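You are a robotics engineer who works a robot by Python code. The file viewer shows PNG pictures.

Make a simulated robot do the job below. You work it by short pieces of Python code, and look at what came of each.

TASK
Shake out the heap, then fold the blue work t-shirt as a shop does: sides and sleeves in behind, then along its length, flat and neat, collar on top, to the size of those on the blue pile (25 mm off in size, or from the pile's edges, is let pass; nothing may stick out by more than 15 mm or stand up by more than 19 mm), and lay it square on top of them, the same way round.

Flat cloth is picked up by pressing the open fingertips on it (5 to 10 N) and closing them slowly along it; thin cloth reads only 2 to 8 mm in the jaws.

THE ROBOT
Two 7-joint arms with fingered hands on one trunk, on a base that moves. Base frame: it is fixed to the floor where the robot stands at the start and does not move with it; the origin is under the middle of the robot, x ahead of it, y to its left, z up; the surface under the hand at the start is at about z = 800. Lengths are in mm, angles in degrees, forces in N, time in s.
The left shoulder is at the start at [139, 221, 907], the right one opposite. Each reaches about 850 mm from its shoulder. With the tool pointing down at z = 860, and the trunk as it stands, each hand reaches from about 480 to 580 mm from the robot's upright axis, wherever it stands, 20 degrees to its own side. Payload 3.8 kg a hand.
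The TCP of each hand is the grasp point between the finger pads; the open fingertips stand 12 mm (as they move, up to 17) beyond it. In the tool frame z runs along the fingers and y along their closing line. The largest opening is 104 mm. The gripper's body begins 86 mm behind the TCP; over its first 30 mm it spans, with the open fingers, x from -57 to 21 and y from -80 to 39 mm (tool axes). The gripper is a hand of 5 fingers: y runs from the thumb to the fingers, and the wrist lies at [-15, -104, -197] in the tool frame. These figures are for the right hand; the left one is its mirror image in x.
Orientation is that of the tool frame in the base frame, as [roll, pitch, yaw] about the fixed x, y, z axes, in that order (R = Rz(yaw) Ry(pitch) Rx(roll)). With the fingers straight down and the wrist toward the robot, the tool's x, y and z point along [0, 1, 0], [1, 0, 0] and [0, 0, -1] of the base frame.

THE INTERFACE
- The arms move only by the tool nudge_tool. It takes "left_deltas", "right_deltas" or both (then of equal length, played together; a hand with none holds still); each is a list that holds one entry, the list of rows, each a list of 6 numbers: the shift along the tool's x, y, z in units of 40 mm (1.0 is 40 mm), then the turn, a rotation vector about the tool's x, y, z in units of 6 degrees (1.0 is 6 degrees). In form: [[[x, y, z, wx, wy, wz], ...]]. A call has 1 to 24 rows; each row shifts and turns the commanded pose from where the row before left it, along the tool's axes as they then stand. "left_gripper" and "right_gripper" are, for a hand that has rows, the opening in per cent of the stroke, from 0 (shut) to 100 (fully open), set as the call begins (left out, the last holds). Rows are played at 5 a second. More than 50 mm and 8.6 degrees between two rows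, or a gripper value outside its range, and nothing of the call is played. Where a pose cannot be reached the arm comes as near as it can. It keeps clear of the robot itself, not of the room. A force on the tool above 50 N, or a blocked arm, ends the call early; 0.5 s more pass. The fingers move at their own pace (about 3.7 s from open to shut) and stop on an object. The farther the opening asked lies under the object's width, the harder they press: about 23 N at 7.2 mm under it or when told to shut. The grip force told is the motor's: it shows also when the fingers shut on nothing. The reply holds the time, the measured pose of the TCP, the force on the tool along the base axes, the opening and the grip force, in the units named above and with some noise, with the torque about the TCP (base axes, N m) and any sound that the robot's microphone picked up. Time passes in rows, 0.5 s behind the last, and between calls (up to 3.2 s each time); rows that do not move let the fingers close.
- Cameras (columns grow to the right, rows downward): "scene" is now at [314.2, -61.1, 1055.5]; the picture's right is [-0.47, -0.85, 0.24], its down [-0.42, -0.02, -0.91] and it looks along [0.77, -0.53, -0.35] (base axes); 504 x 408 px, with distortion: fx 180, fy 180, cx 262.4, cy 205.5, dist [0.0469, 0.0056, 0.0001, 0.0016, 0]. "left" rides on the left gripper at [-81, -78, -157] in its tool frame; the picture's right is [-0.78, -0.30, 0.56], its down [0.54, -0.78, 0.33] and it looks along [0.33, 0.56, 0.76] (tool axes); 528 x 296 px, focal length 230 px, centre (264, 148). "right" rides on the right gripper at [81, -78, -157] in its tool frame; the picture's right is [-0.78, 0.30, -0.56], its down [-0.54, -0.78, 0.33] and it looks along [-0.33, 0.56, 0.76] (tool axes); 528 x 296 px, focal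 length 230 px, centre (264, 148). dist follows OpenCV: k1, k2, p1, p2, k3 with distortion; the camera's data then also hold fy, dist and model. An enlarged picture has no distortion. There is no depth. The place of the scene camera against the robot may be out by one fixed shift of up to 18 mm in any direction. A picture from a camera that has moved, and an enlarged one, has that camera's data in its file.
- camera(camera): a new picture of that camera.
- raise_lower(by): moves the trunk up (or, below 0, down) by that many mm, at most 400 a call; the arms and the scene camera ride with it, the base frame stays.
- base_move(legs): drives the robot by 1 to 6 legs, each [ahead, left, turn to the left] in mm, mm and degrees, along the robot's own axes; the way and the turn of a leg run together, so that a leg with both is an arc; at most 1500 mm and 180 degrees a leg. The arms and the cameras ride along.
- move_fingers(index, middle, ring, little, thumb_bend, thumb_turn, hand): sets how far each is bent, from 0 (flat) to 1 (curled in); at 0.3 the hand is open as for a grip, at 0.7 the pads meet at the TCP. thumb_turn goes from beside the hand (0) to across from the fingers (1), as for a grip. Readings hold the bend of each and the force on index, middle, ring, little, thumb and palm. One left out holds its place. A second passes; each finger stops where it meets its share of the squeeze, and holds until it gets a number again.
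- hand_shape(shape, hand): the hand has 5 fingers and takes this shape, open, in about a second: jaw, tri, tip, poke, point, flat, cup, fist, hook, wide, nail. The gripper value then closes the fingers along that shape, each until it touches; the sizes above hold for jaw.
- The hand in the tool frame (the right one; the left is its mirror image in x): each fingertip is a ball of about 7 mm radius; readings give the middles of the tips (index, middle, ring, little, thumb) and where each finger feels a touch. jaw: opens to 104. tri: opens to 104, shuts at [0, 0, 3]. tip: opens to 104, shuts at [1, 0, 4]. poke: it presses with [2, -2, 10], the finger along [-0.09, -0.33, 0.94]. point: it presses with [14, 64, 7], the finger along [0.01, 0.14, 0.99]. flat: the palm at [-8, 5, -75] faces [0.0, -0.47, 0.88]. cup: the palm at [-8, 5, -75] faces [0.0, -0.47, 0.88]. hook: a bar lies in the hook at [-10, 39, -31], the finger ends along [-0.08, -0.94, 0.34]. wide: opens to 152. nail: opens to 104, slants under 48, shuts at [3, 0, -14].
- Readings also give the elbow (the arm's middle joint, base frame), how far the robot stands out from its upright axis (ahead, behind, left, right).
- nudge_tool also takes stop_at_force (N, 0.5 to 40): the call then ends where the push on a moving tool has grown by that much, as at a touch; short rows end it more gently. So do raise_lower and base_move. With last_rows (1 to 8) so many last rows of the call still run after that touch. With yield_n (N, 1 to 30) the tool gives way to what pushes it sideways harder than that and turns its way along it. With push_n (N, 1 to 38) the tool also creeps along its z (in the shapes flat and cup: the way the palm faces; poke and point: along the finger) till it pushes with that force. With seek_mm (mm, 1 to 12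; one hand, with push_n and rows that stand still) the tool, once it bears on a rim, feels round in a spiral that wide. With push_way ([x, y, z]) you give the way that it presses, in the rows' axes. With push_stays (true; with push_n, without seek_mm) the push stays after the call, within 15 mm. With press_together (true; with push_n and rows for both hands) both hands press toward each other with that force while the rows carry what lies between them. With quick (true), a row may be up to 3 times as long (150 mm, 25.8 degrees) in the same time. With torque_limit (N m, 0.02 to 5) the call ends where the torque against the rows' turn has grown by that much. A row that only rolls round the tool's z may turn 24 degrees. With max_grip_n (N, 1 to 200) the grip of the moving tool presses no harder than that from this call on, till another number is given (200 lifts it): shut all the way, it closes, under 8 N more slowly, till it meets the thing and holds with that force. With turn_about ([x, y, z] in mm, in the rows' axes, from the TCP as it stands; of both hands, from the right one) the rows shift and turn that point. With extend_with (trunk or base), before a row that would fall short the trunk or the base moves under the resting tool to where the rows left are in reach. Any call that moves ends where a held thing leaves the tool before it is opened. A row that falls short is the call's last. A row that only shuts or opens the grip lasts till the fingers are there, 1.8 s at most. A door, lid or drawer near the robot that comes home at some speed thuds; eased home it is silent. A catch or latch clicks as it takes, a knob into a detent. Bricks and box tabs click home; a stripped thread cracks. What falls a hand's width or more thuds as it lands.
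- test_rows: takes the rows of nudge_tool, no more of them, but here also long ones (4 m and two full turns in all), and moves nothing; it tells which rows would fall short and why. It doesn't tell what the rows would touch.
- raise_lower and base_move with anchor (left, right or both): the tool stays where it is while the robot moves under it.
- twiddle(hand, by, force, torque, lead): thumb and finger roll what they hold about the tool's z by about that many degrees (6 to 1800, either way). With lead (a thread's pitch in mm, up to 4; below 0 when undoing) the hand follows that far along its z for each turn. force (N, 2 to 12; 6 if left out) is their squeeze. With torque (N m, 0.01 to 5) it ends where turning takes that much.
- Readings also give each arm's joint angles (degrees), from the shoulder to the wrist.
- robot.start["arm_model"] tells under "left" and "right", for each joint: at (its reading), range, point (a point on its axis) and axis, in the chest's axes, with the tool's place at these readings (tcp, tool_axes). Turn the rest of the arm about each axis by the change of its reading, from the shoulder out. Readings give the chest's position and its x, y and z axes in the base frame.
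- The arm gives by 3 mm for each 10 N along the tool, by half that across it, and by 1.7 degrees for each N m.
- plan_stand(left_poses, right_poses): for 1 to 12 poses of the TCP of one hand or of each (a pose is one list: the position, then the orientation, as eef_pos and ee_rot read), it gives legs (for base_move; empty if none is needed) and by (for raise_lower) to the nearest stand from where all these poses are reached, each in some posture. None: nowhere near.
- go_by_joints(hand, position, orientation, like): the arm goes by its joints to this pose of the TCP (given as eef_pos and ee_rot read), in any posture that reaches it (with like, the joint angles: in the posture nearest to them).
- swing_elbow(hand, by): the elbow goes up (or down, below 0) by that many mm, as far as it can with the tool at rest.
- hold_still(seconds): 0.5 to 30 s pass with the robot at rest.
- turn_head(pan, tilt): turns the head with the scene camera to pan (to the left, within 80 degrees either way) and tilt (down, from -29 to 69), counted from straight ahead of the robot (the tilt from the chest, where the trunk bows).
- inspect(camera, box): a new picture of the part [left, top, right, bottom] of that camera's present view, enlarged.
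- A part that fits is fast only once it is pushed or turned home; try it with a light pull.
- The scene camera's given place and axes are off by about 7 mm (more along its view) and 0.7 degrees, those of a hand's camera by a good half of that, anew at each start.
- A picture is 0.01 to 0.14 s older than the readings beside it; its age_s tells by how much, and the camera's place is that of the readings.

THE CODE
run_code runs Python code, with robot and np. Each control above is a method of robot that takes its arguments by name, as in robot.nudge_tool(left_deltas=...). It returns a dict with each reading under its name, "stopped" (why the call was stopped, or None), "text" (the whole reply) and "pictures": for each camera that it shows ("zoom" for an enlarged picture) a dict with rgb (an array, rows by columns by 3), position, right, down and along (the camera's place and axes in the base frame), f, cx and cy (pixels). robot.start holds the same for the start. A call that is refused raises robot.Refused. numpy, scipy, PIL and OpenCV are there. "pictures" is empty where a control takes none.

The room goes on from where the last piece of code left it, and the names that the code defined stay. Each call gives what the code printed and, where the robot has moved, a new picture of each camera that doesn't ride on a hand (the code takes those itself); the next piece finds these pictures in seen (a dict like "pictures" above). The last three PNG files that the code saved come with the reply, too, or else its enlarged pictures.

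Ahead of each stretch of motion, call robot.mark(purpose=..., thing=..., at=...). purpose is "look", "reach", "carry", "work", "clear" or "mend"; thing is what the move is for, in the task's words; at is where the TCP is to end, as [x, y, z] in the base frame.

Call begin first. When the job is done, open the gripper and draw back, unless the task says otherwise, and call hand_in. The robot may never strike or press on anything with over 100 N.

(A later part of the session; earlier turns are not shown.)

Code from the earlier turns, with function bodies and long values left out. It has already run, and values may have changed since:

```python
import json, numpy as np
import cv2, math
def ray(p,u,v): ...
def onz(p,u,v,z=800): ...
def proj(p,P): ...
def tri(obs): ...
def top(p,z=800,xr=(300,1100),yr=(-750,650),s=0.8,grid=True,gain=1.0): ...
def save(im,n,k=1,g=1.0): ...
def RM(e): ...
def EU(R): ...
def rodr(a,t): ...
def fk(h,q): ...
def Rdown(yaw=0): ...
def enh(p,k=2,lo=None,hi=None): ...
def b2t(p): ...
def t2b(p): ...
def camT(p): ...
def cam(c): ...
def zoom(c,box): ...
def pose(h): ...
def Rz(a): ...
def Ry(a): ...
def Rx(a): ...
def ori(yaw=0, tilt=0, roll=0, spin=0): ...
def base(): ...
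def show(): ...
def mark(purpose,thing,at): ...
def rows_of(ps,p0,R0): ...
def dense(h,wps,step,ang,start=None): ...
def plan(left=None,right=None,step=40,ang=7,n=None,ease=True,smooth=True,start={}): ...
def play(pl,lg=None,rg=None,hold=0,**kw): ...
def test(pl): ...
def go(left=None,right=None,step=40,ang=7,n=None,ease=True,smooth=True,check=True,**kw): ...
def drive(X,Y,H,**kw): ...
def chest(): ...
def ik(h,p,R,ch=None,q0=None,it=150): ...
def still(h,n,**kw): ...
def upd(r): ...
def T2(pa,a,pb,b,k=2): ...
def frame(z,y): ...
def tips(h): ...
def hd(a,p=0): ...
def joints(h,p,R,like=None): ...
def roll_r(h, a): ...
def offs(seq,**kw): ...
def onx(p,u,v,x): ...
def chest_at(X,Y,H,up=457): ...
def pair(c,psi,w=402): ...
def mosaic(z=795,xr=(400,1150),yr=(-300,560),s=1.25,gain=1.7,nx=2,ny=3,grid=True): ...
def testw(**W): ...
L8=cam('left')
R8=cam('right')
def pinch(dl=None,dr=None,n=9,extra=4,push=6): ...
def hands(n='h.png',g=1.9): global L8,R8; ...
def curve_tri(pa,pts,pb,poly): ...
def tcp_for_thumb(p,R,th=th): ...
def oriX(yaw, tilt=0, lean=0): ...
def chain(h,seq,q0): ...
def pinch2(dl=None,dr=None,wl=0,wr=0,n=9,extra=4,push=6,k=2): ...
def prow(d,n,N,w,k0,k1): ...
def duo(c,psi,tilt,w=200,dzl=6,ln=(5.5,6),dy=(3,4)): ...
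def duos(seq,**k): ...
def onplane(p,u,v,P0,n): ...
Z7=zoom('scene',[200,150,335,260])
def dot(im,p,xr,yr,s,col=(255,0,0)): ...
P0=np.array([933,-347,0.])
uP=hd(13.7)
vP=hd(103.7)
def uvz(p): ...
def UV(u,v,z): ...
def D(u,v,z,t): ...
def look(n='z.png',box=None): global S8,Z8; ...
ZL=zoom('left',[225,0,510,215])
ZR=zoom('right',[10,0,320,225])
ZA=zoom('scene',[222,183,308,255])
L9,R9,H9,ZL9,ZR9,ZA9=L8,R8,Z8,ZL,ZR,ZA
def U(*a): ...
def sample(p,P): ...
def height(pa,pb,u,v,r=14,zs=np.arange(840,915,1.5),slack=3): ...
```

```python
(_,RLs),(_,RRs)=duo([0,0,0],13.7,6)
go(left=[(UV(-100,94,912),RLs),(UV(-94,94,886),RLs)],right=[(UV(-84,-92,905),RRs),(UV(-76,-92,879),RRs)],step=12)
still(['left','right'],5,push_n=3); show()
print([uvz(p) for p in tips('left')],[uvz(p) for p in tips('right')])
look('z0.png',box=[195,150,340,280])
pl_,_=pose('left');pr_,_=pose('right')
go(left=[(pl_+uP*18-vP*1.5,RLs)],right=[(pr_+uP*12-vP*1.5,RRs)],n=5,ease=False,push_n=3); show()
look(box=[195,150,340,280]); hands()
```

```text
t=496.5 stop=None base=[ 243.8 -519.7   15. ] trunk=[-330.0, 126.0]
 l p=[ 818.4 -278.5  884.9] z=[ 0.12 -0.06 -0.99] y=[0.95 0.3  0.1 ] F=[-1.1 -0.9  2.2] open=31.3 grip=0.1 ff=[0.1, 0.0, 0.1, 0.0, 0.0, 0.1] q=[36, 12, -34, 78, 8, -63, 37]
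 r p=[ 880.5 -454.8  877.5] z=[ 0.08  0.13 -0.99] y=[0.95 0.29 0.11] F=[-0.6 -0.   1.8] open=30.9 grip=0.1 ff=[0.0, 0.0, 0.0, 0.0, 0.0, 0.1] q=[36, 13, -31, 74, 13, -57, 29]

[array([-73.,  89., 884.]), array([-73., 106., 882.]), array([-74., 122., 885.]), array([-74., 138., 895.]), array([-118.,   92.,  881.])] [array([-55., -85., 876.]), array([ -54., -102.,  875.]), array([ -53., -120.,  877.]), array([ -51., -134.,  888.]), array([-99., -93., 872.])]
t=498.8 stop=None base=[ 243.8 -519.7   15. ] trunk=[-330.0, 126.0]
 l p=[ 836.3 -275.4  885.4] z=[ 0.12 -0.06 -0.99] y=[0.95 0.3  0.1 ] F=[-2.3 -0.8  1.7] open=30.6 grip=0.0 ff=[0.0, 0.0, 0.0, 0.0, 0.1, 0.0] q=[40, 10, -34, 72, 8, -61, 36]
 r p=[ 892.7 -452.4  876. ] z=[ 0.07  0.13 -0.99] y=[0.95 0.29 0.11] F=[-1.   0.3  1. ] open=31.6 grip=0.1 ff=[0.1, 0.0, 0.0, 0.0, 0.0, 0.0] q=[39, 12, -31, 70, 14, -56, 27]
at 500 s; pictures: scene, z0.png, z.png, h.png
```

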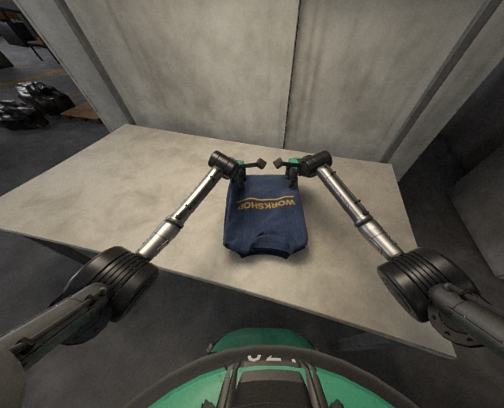

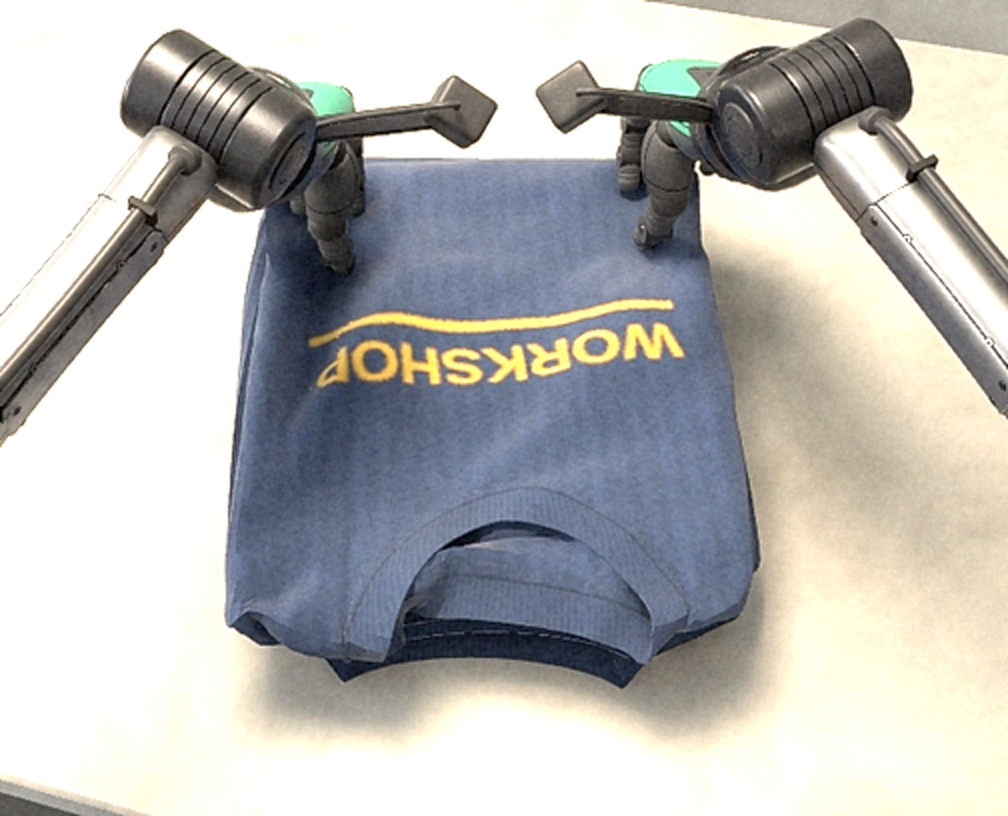

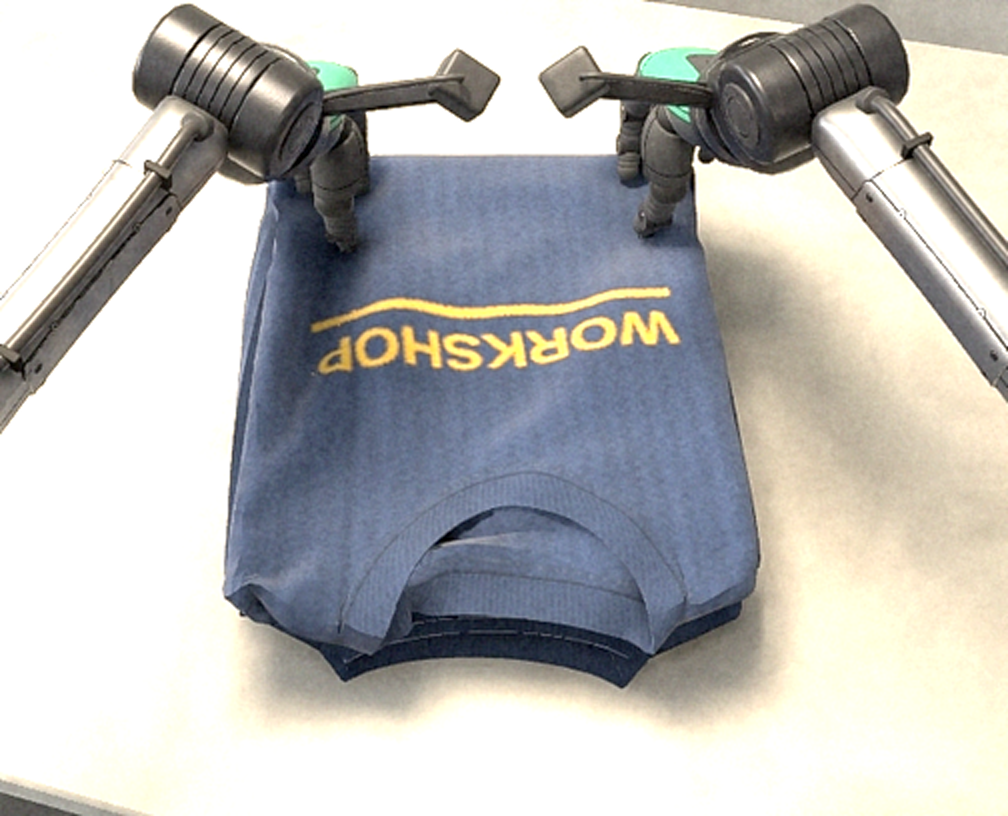

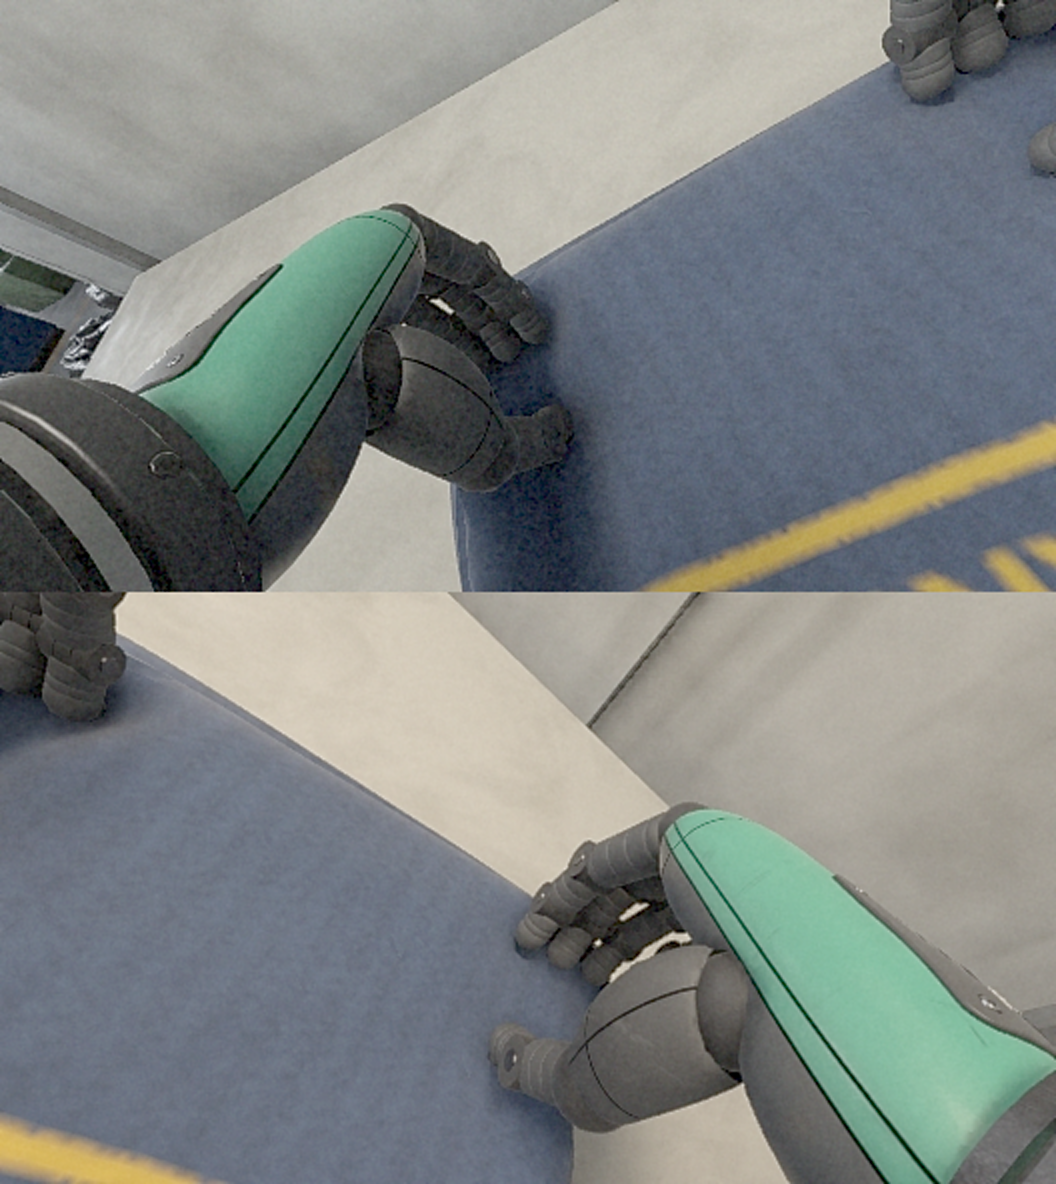

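```python
print('pile far edge rows',[proj(Z8,UV(2,v,848)).round()*2 for v in (100,50,0,-50)])
ZA=zoom('scene',[243,160,288,196]); save(enh(ZA),'z.png')
for z in (858,866,874):
    print(z,'R',[uvz(onz(R8,a/2,b/2,z))[:2] for a,b in [(140,62),(300,160),(420,235),(525,303)]],'L',[uvz(onz(L8,a/2,b/2,z+7))[:2] for a,b in [(550,272),(700,172),(885,68)]])
print('pile edge R',[uvz(onz(R8,a/2,b/2,848))[:2] for a,b in [(125,44),(300,150)]])
ZB=zoom('scene',[220,222,312,268]); save(enh(ZB),'z2.png')
```

```text
pile far edge rows [array([344., 158.]), array([416., 158.]), array([488., 160.]), array([562., 160.])]
858 R [array([-19., 108.]), array([-15.,  38.]), array([-13., -24.]), array([-13., -85.])] L [array([-12.,  78.]), array([-2., -9.]), array([ -2., -92.])]
866 R [array([-25., 101.]), array([-22.,  35.]), array([-20., -24.]), array([-20., -83.])] L [array([-19.,  75.]), array([-10.,  -8.]), array([ -9., -87.])]
874 R [array([-32.,  95.]), array([-29.,  31.]), array([-27., -25.]), array([-27., -81.])] L [array([-26.,  73.]), array([-17.,  -6.]), array([-17., -82.])]
pile edge R [array([ -6., 126.]), array([-1., 46.])]
at 504 s; pictures: z.png, z2.png
```

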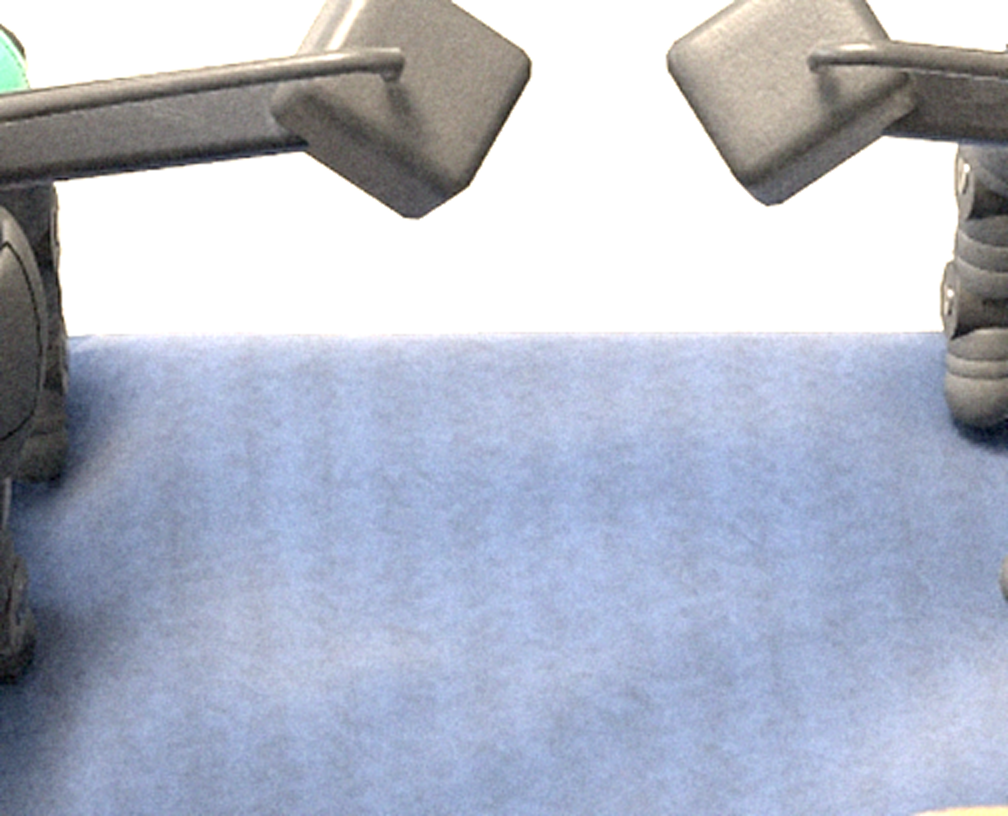

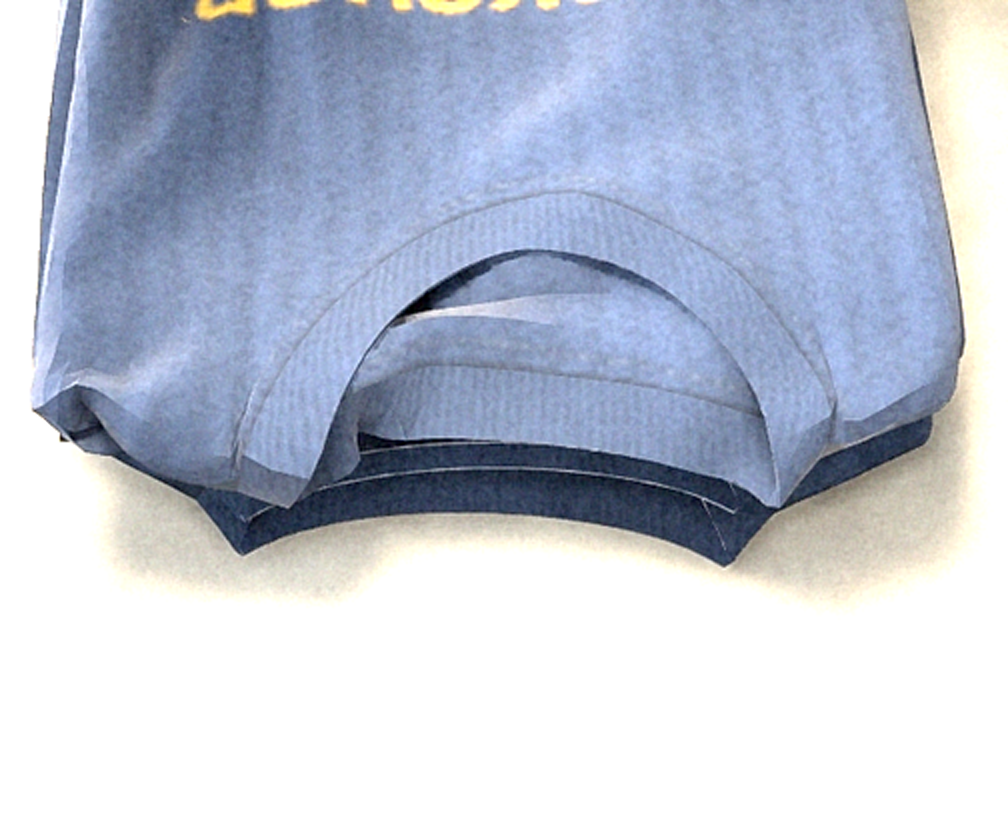

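```python
pl_,_=pose('left');pr_,_=pose('right')
go(left=[(pl_+uP*24-vP*2,RLs)],right=[(pr_+uP*15-vP*2,RRs)],n=6,ease=False,push_n=3); show()
look(box=[195,150,340,280]); hands()
ZB=zoom('scene',[220,218,312,264]); save(enh(ZB),'z2.png')
```

```text
t=509.0 stop=None base=[ 243.8 -519.7   15. ] trunk=[-330.0, 126.0]
 l p=[ 859.8 -271.9  885.6] z=[ 0.13 -0.07 -0.99] y=[0.95 0.29 0.1 ] F=[-1.9 -0.6  1.4] open=29.6 grip=0.1 ff=[0.0, 0.1, 0.1, 0.0, 0.0, 0.0] q=[44, 7, -33, 64, 10, -57, 33]
 r p=[ 908.1 -450.6  874.8] z=[ 0.07  0.13 -0.99] y=[0.95 0.29 0.11] F=[-0.8  0.1  1.4] open=30.6 grip=0.0 ff=[0.1, 0.1, 0.0, 0.1, 0.1, 0.1] q=[42, 10, -31, 64, 15, -53, 25]
at 510 s; pictures: scene, z.png, h.png, z2.png
```

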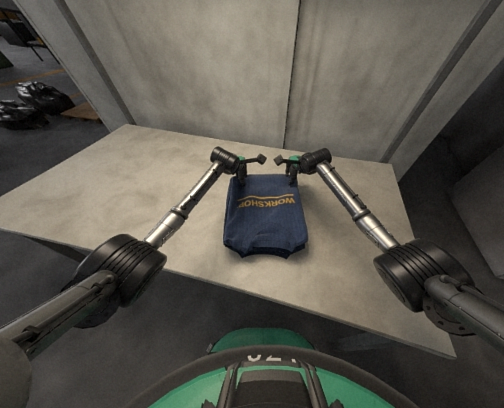

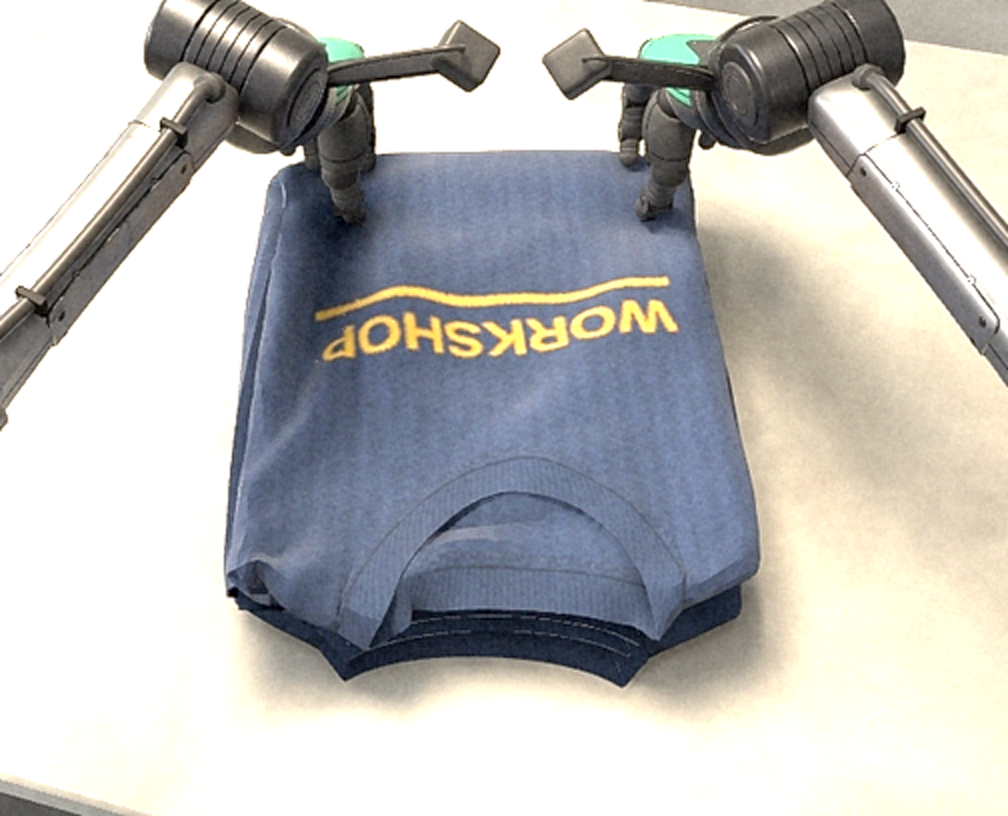

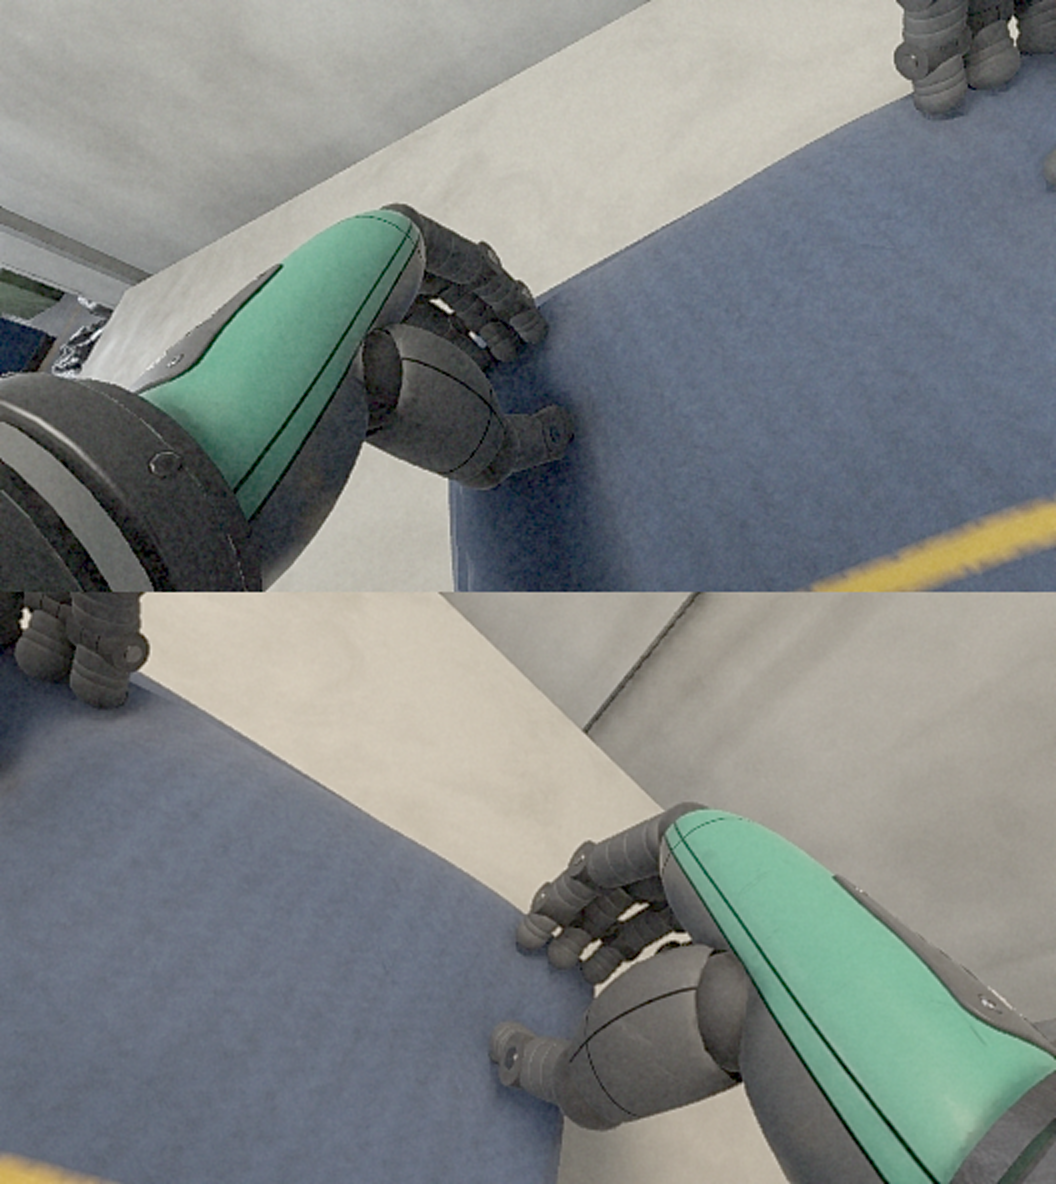

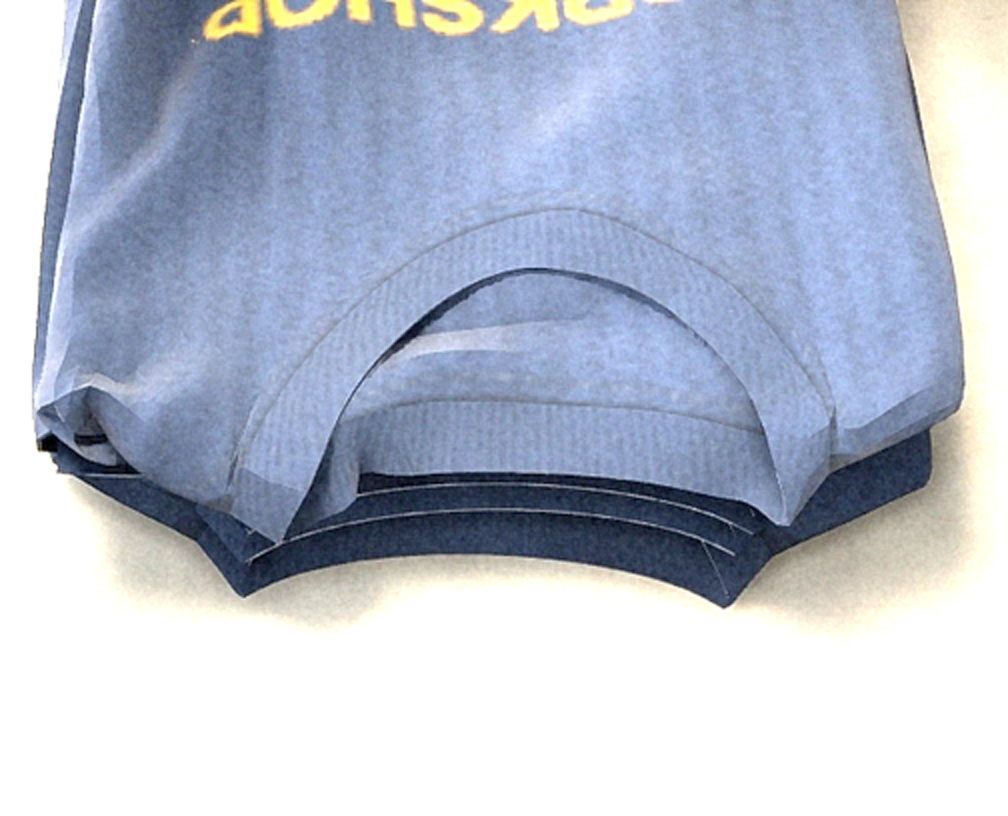

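```python
for z in (858,866,874):
    print(z,'R',[uvz(onz(R8,a/2,b/2,z))[:2] for a,b in [(140,88),(300,180),(420,250),(522,316),(593,400)]],'L',[uvz(onz(L8,a/2,b/2,z+7))[:2] for a,b in [(550,297),(700,208),(905,95)]])
    print('   H',[uvz(onz(Z8,a/2,b/2,z))[:2] for a,b in [(273,175),(380,156),(500,151),(610,151),(692,170)]])
for n,uv in [('shL',(227,572)),('colL',(368,648)),('colR',(658,640)),('shR',(758,570)),('Lmid',(252,380)),('Lmid low',(241,380)),('Rmid',(728,380)),('barL',(316,316)),('barM',(500,299)),('barR',(667,281)),('neck back',(520,611))]:
    print(n,[uvz(onz(Z8,uv[0]/2,uv[1]/2,z)) for z in (855,870,885)])
print([uvz(p) for p in tips('left')],[uvz(p) for p in tips('right')])
```

```text
858 R [array([-16.,  95.]), array([-11.,  29.]), array([ -7., -30.]), array([ -7., -88.]), array([ -27., -138.])] L [array([-3., 79.]), array([ 2., -3.]), array([  3., -92.])]
   H [array([-28., 143.]), array([-8., 74.]), array([-0., -8.]), array([  1., -82.]), array([ -17., -136.])]
866 R [array([-22.,  89.]), array([-17.,  26.]), array([-14., -30.]), array([-13., -86.]), array([ -33., -134.])] L [array([-9., 76.]), array([-5., -2.]), array([ -3., -87.])]
   H [array([-37., 141.]), array([-17.,  72.]), array([-10.,  -7.]), array([ -8., -81.]), array([ -26., -134.])]
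874 R [array([-28.,  83.]), array([-24.,  23.]), array([-20., -30.]), array([-20., -83.]), array([ -38., -129.])] L [array([-16.,  73.]), array([-11.,  -1.]), array([-10., -81.])]
   H [array([-46., 139.]), array([-26.,  71.]), array([-19.,  -7.]), array([-18., -80.]), array([ -35., -132.])]
shL [array([-322.,  127.,  855.]), array([-330.,  123.,  870.]), array([-338.,  119.,  885.])]
colL [array([-361.,   53.,  855.]), array([-368.,   51.,  870.]), array([-375.,   49.,  885.])]
colR [array([-353.,  -87.,  855.]), array([-360.,  -84.,  870.]), array([-368.,  -82.,  885.])]
shR [array([-314., -140.,  855.]), array([-322., -136.,  870.]), array([-331., -132.,  885.])]
Lmid [array([-199.,  133.,  855.]), array([-211.,  129.,  870.]), array([-222.,  125.,  885.])]
Lmid low [array([-199.,  139.,  855.]), array([-211.,  135.,  870.]), array([-223.,  130.,  885.])]
Rmid [array([-193., -140.,  855.]), array([-204., -136.,  870.]), array([-216., -132.,  885.])]
barL [array([-150.,  101.,  855.]), array([-163.,   98.,  870.]), array([-176.,   95.,  885.])]
barM [array([-133.,   -9.,  855.]), array([-147.,   -9.,  870.]), array([-160.,   -8.,  885.])]
barR [array([-116., -111.,  855.]), array([-130., -108.,  870.]), array([-144., -105.,  885.])]
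neck back [array([-340.,  -20.,  855.]), array([-347.,  -20.,  870.]), array([-355.,  -19.,  885.])]
[array([-31.,  85., 885.]), array([-31., 102., 883.]), array([-32., 118., 886.]), array([-32., 135., 895.]), array([-76.,  89., 881.])] [array([-28., -88., 874.]), array([ -26., -104.,  872.]), array([ -25., -122.,  875.]), array([ -23., -136.,  885.]), array([-70., -96., 869.])]
at 510 s; pictures: none, as the robot has not moved
```

```python
pl_,_=pose('left');pr_,_=pose('right')
pl=plan(left=[(pl_+uP*17-[0,0,2],RLs)],right=[(pr_+uP*11-[0,0,2],RRs)],n=5,ease=False)
for h,p in(('left',pl_),('right',pr_)):
    pl[h]=[(p-[0,0,1],pl[h][0][1]),(p-[0,0,2],pl[h][0][1])]+[(np.r_[q[:2],p[2]-2],R) for q,R in pl[h]]
play(pl,push_n=5); show()
look(box=[195,150,340,280]); hands()
ZB=zoom('scene',[220,218,312,264]); save(enh(ZB),'z2.png')
```

```text
t=511.7 stop=None base=[ 243.8 -519.7   15. ] trunk=[-330.0, 126.0]
 l p=[ 875.5 -268.9  884. ] z=[ 0.12 -0.06 -0.99] y=[0.95 0.3  0.1 ] F=[-3.6 -0.6  3.9] open=28.6 grip=0.0 ff=[0.1, 0.1, 0.0, 0.0, 0.1, 0.1] q=[48, 5, -33, 56, 10, -54, 33]
 r p=[ 917.9 -448.6  872.7] z=[ 0.07  0.13 -0.99] y=[0.95 0.29 0.11] F=[-2.6 -0.2  3.7] open=31.3 grip=0.0 ff=[0.0, 0.0, 0.0, 0.0, 0.0, 0.0] q=[44, 9, -31, 60, 15, -52, 24]
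at 514 s; pictures: scene, z.png, h.png, z2.png
```

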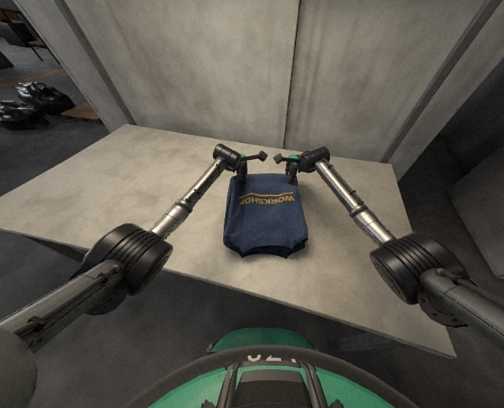

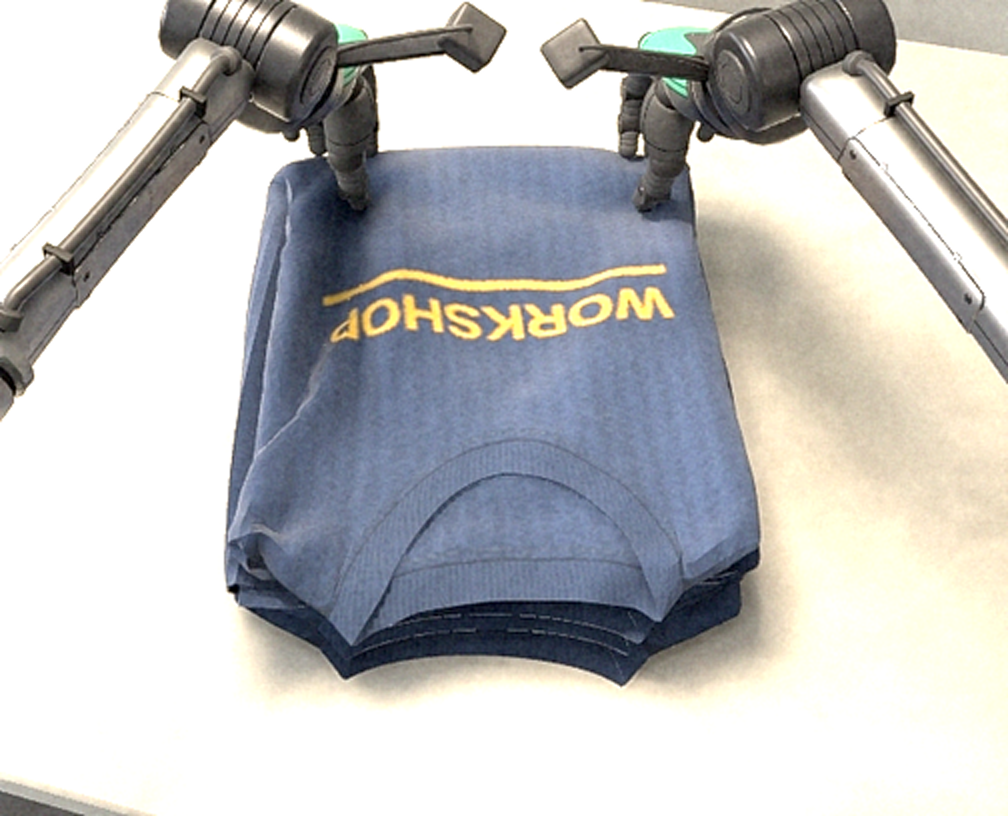

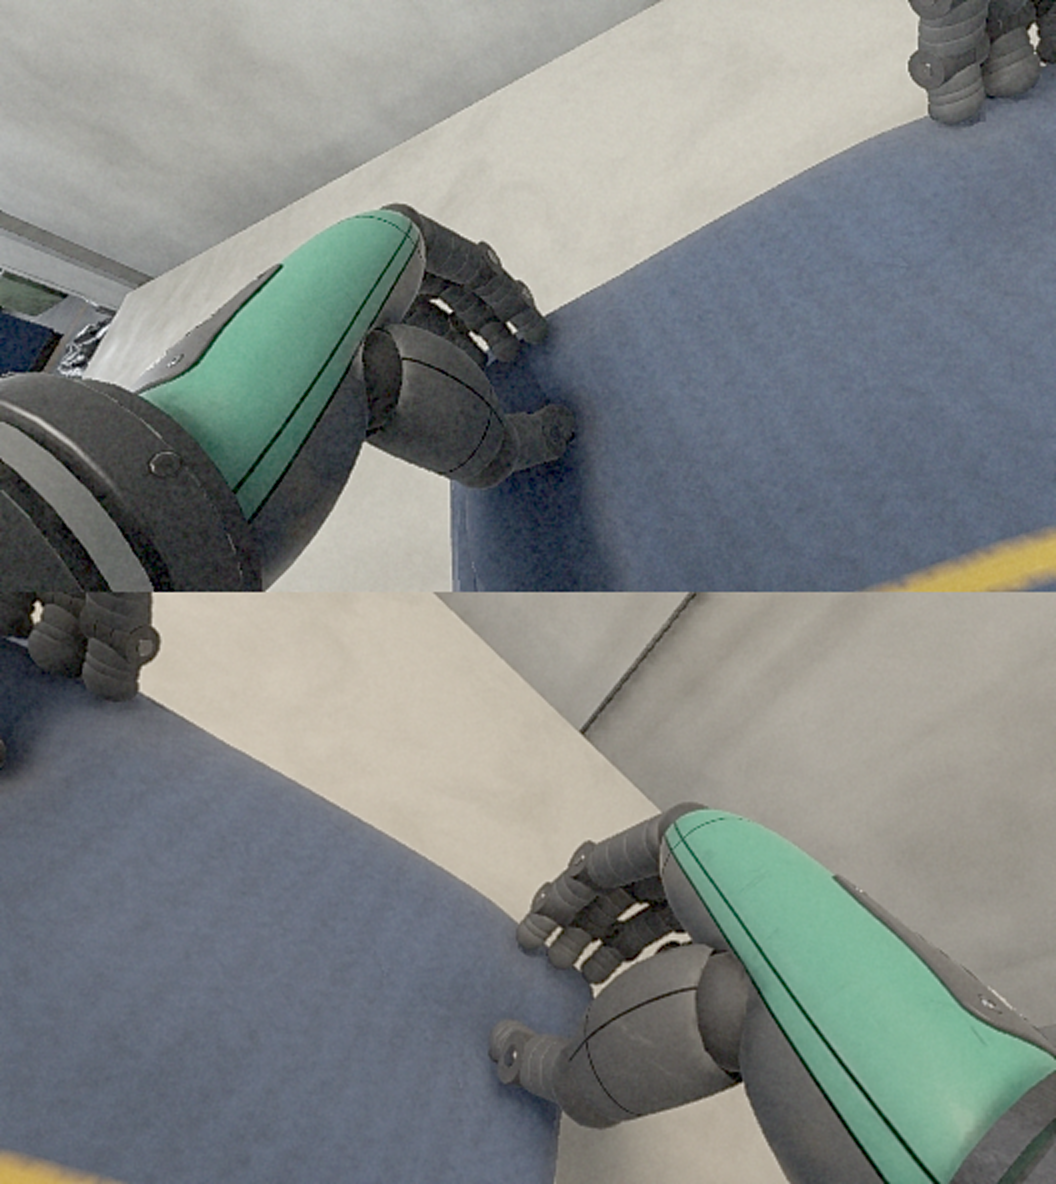

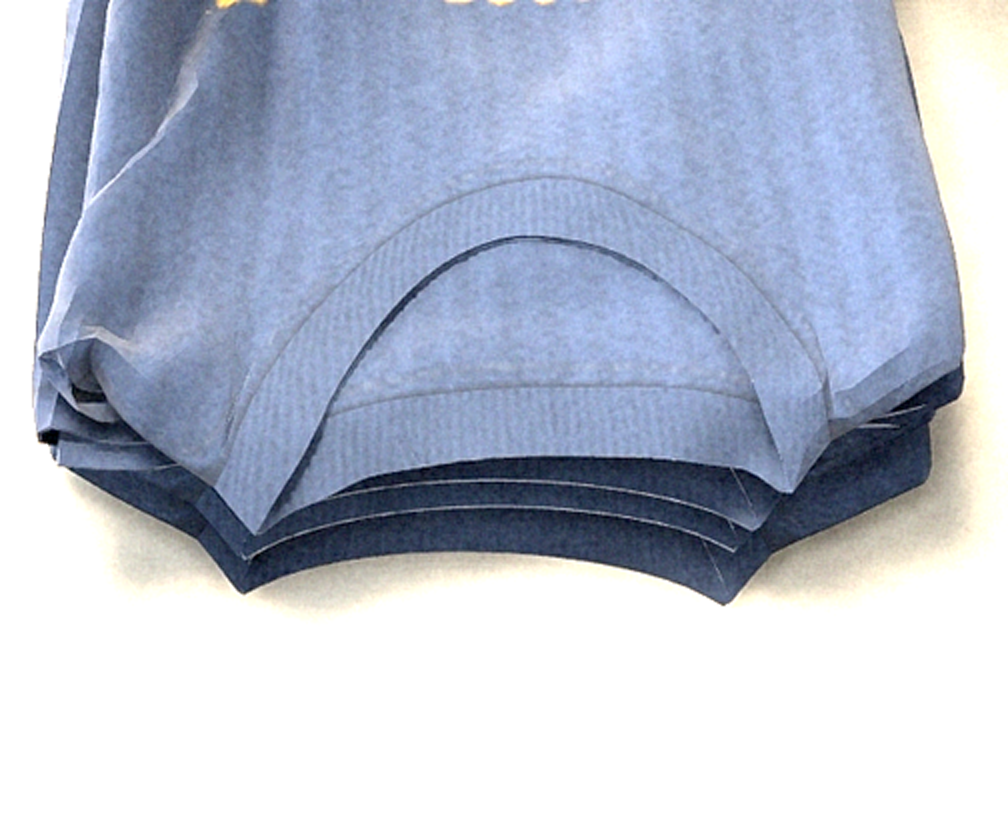

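```python
pl_,_=pose('left');pr_,_=pose('right')
RLv=ori(13.7-18,25);RRv=ori(13.7+18,25)
WL=[(pl_+[0,0,35],RLs),(UV(-130,190,950),ori(8,15)),(UV(-230,250,925),RLv)]
WR=[(pr_+[0,0,35],RRs),(UV(-130,-195,945),ori(19,15)),(UV(-230,-255,918),RRv)]
mark('clear','folded t-shirt on the blue pile',UV(-230,-255,918))
go(left=WL,right=WR,step=34); show()
look(box=[205,160,330,262]); hands()
```

```text
t=516.3 stop=None base=[ 243.8 -519.7   15. ] trunk=[-330.0, 126.0]
 l p=[ 652.4 -157.9  923.2] z=[ 0.42 -0.03 -0.9 ] y=[ 0.9  -0.07  0.43] F=[-0.1 -0.3 -0.2] open=29.9 grip=0.0 ff=[0.0, 0.0, 0.0, 0.0, 0.0, 0.1] q=[-5, 56, -14, 117, 31, -28, 22]
 r p=[ 771.5 -649.   915.5] z=[ 0.36  0.22 -0.91] y=[0.77 0.48 0.42] F=[-0.1  0.2 -0.1] open=29.9 grip=0.0 ff=[0.0, 0.0, 0.0, 0.0, 0.0, 0.1] q=[-12, 54, -8, 118, 28, -28, 23]
at 516 s; pictures: scene, z.png, h.png
```

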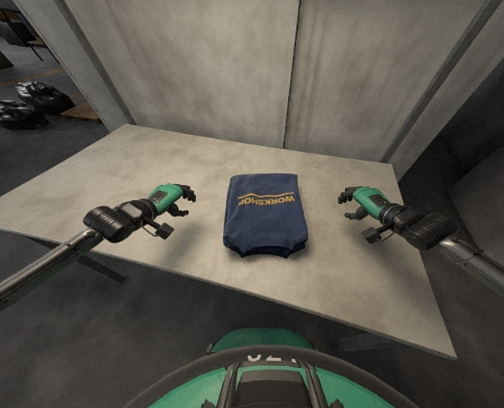

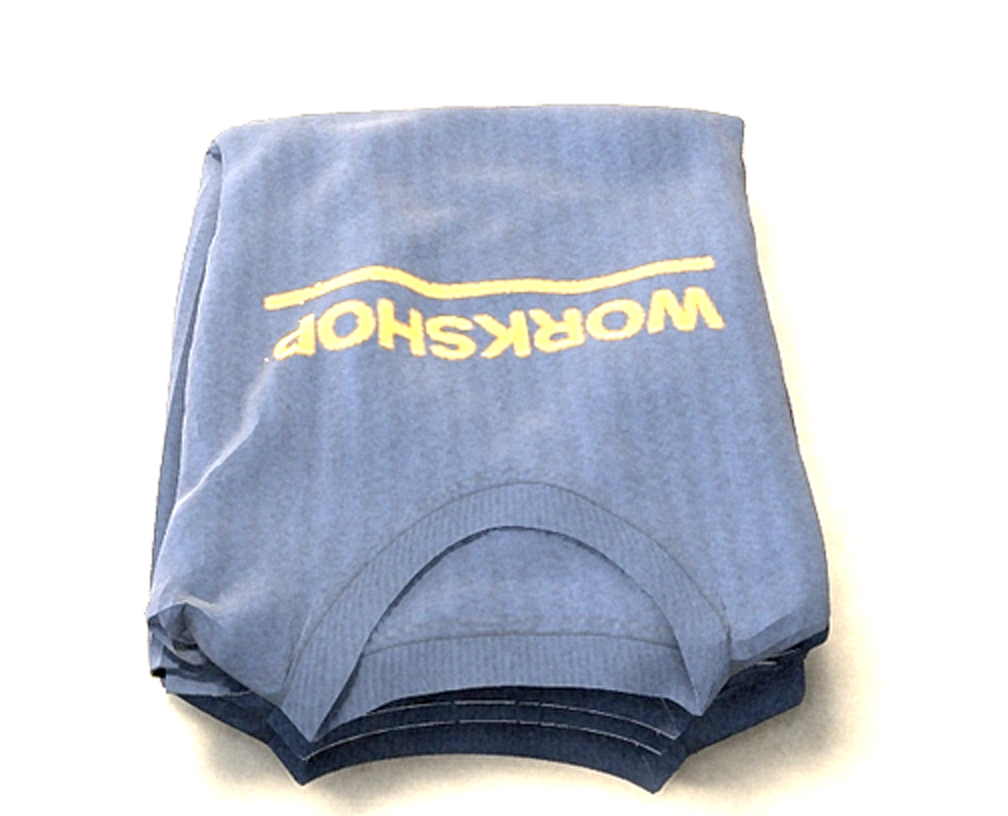

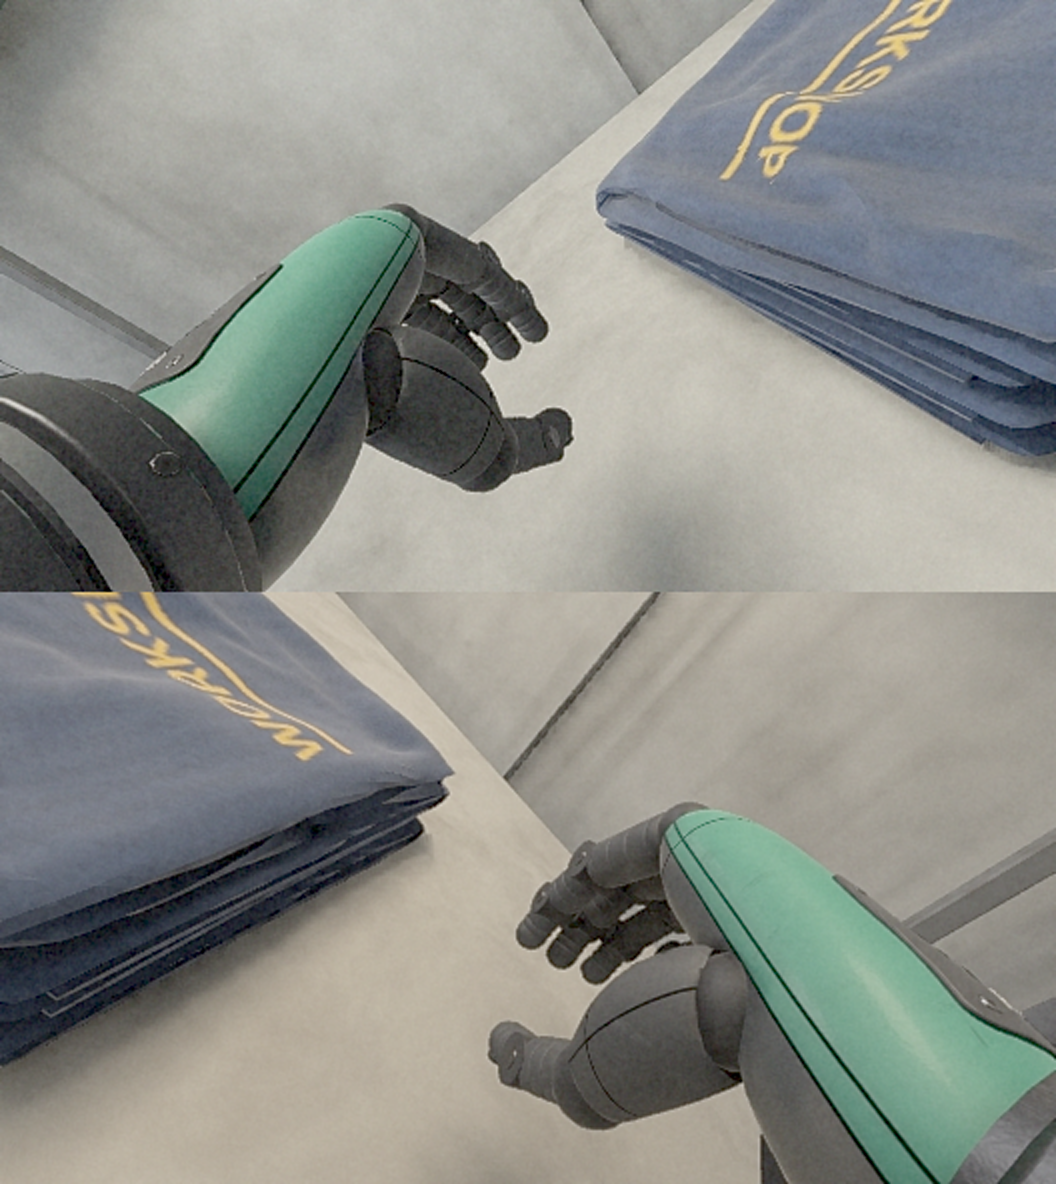

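```python
ZL=zoom('left',[285,0,528,235]); ZR=zoom('right',[0,0,245,240])
print(ZL['rgb'].shape)
ZL1=zoom('left',[290,0,450,135]); ZL2=zoom('left',[400,90,528,235]); ZR1=zoom('right',[70,0,240,140]); ZR2=zoom('right',[0,90,150,240])
def eg(p,g=1.6):
    im=enh(p); return np.clip(255*(im/255.)**(1/g),0,255).astype(np.uint8)
save(np.vstack([eg(ZL1,1.2),eg(ZL2,1.2)]),'l.png'); save(np.vstack([eg(ZR1,1.5),eg(ZR2,1.5)]),'r.png')
```

```text
(296, 528, 3)
at 516 s; pictures: l.png, r.png
```

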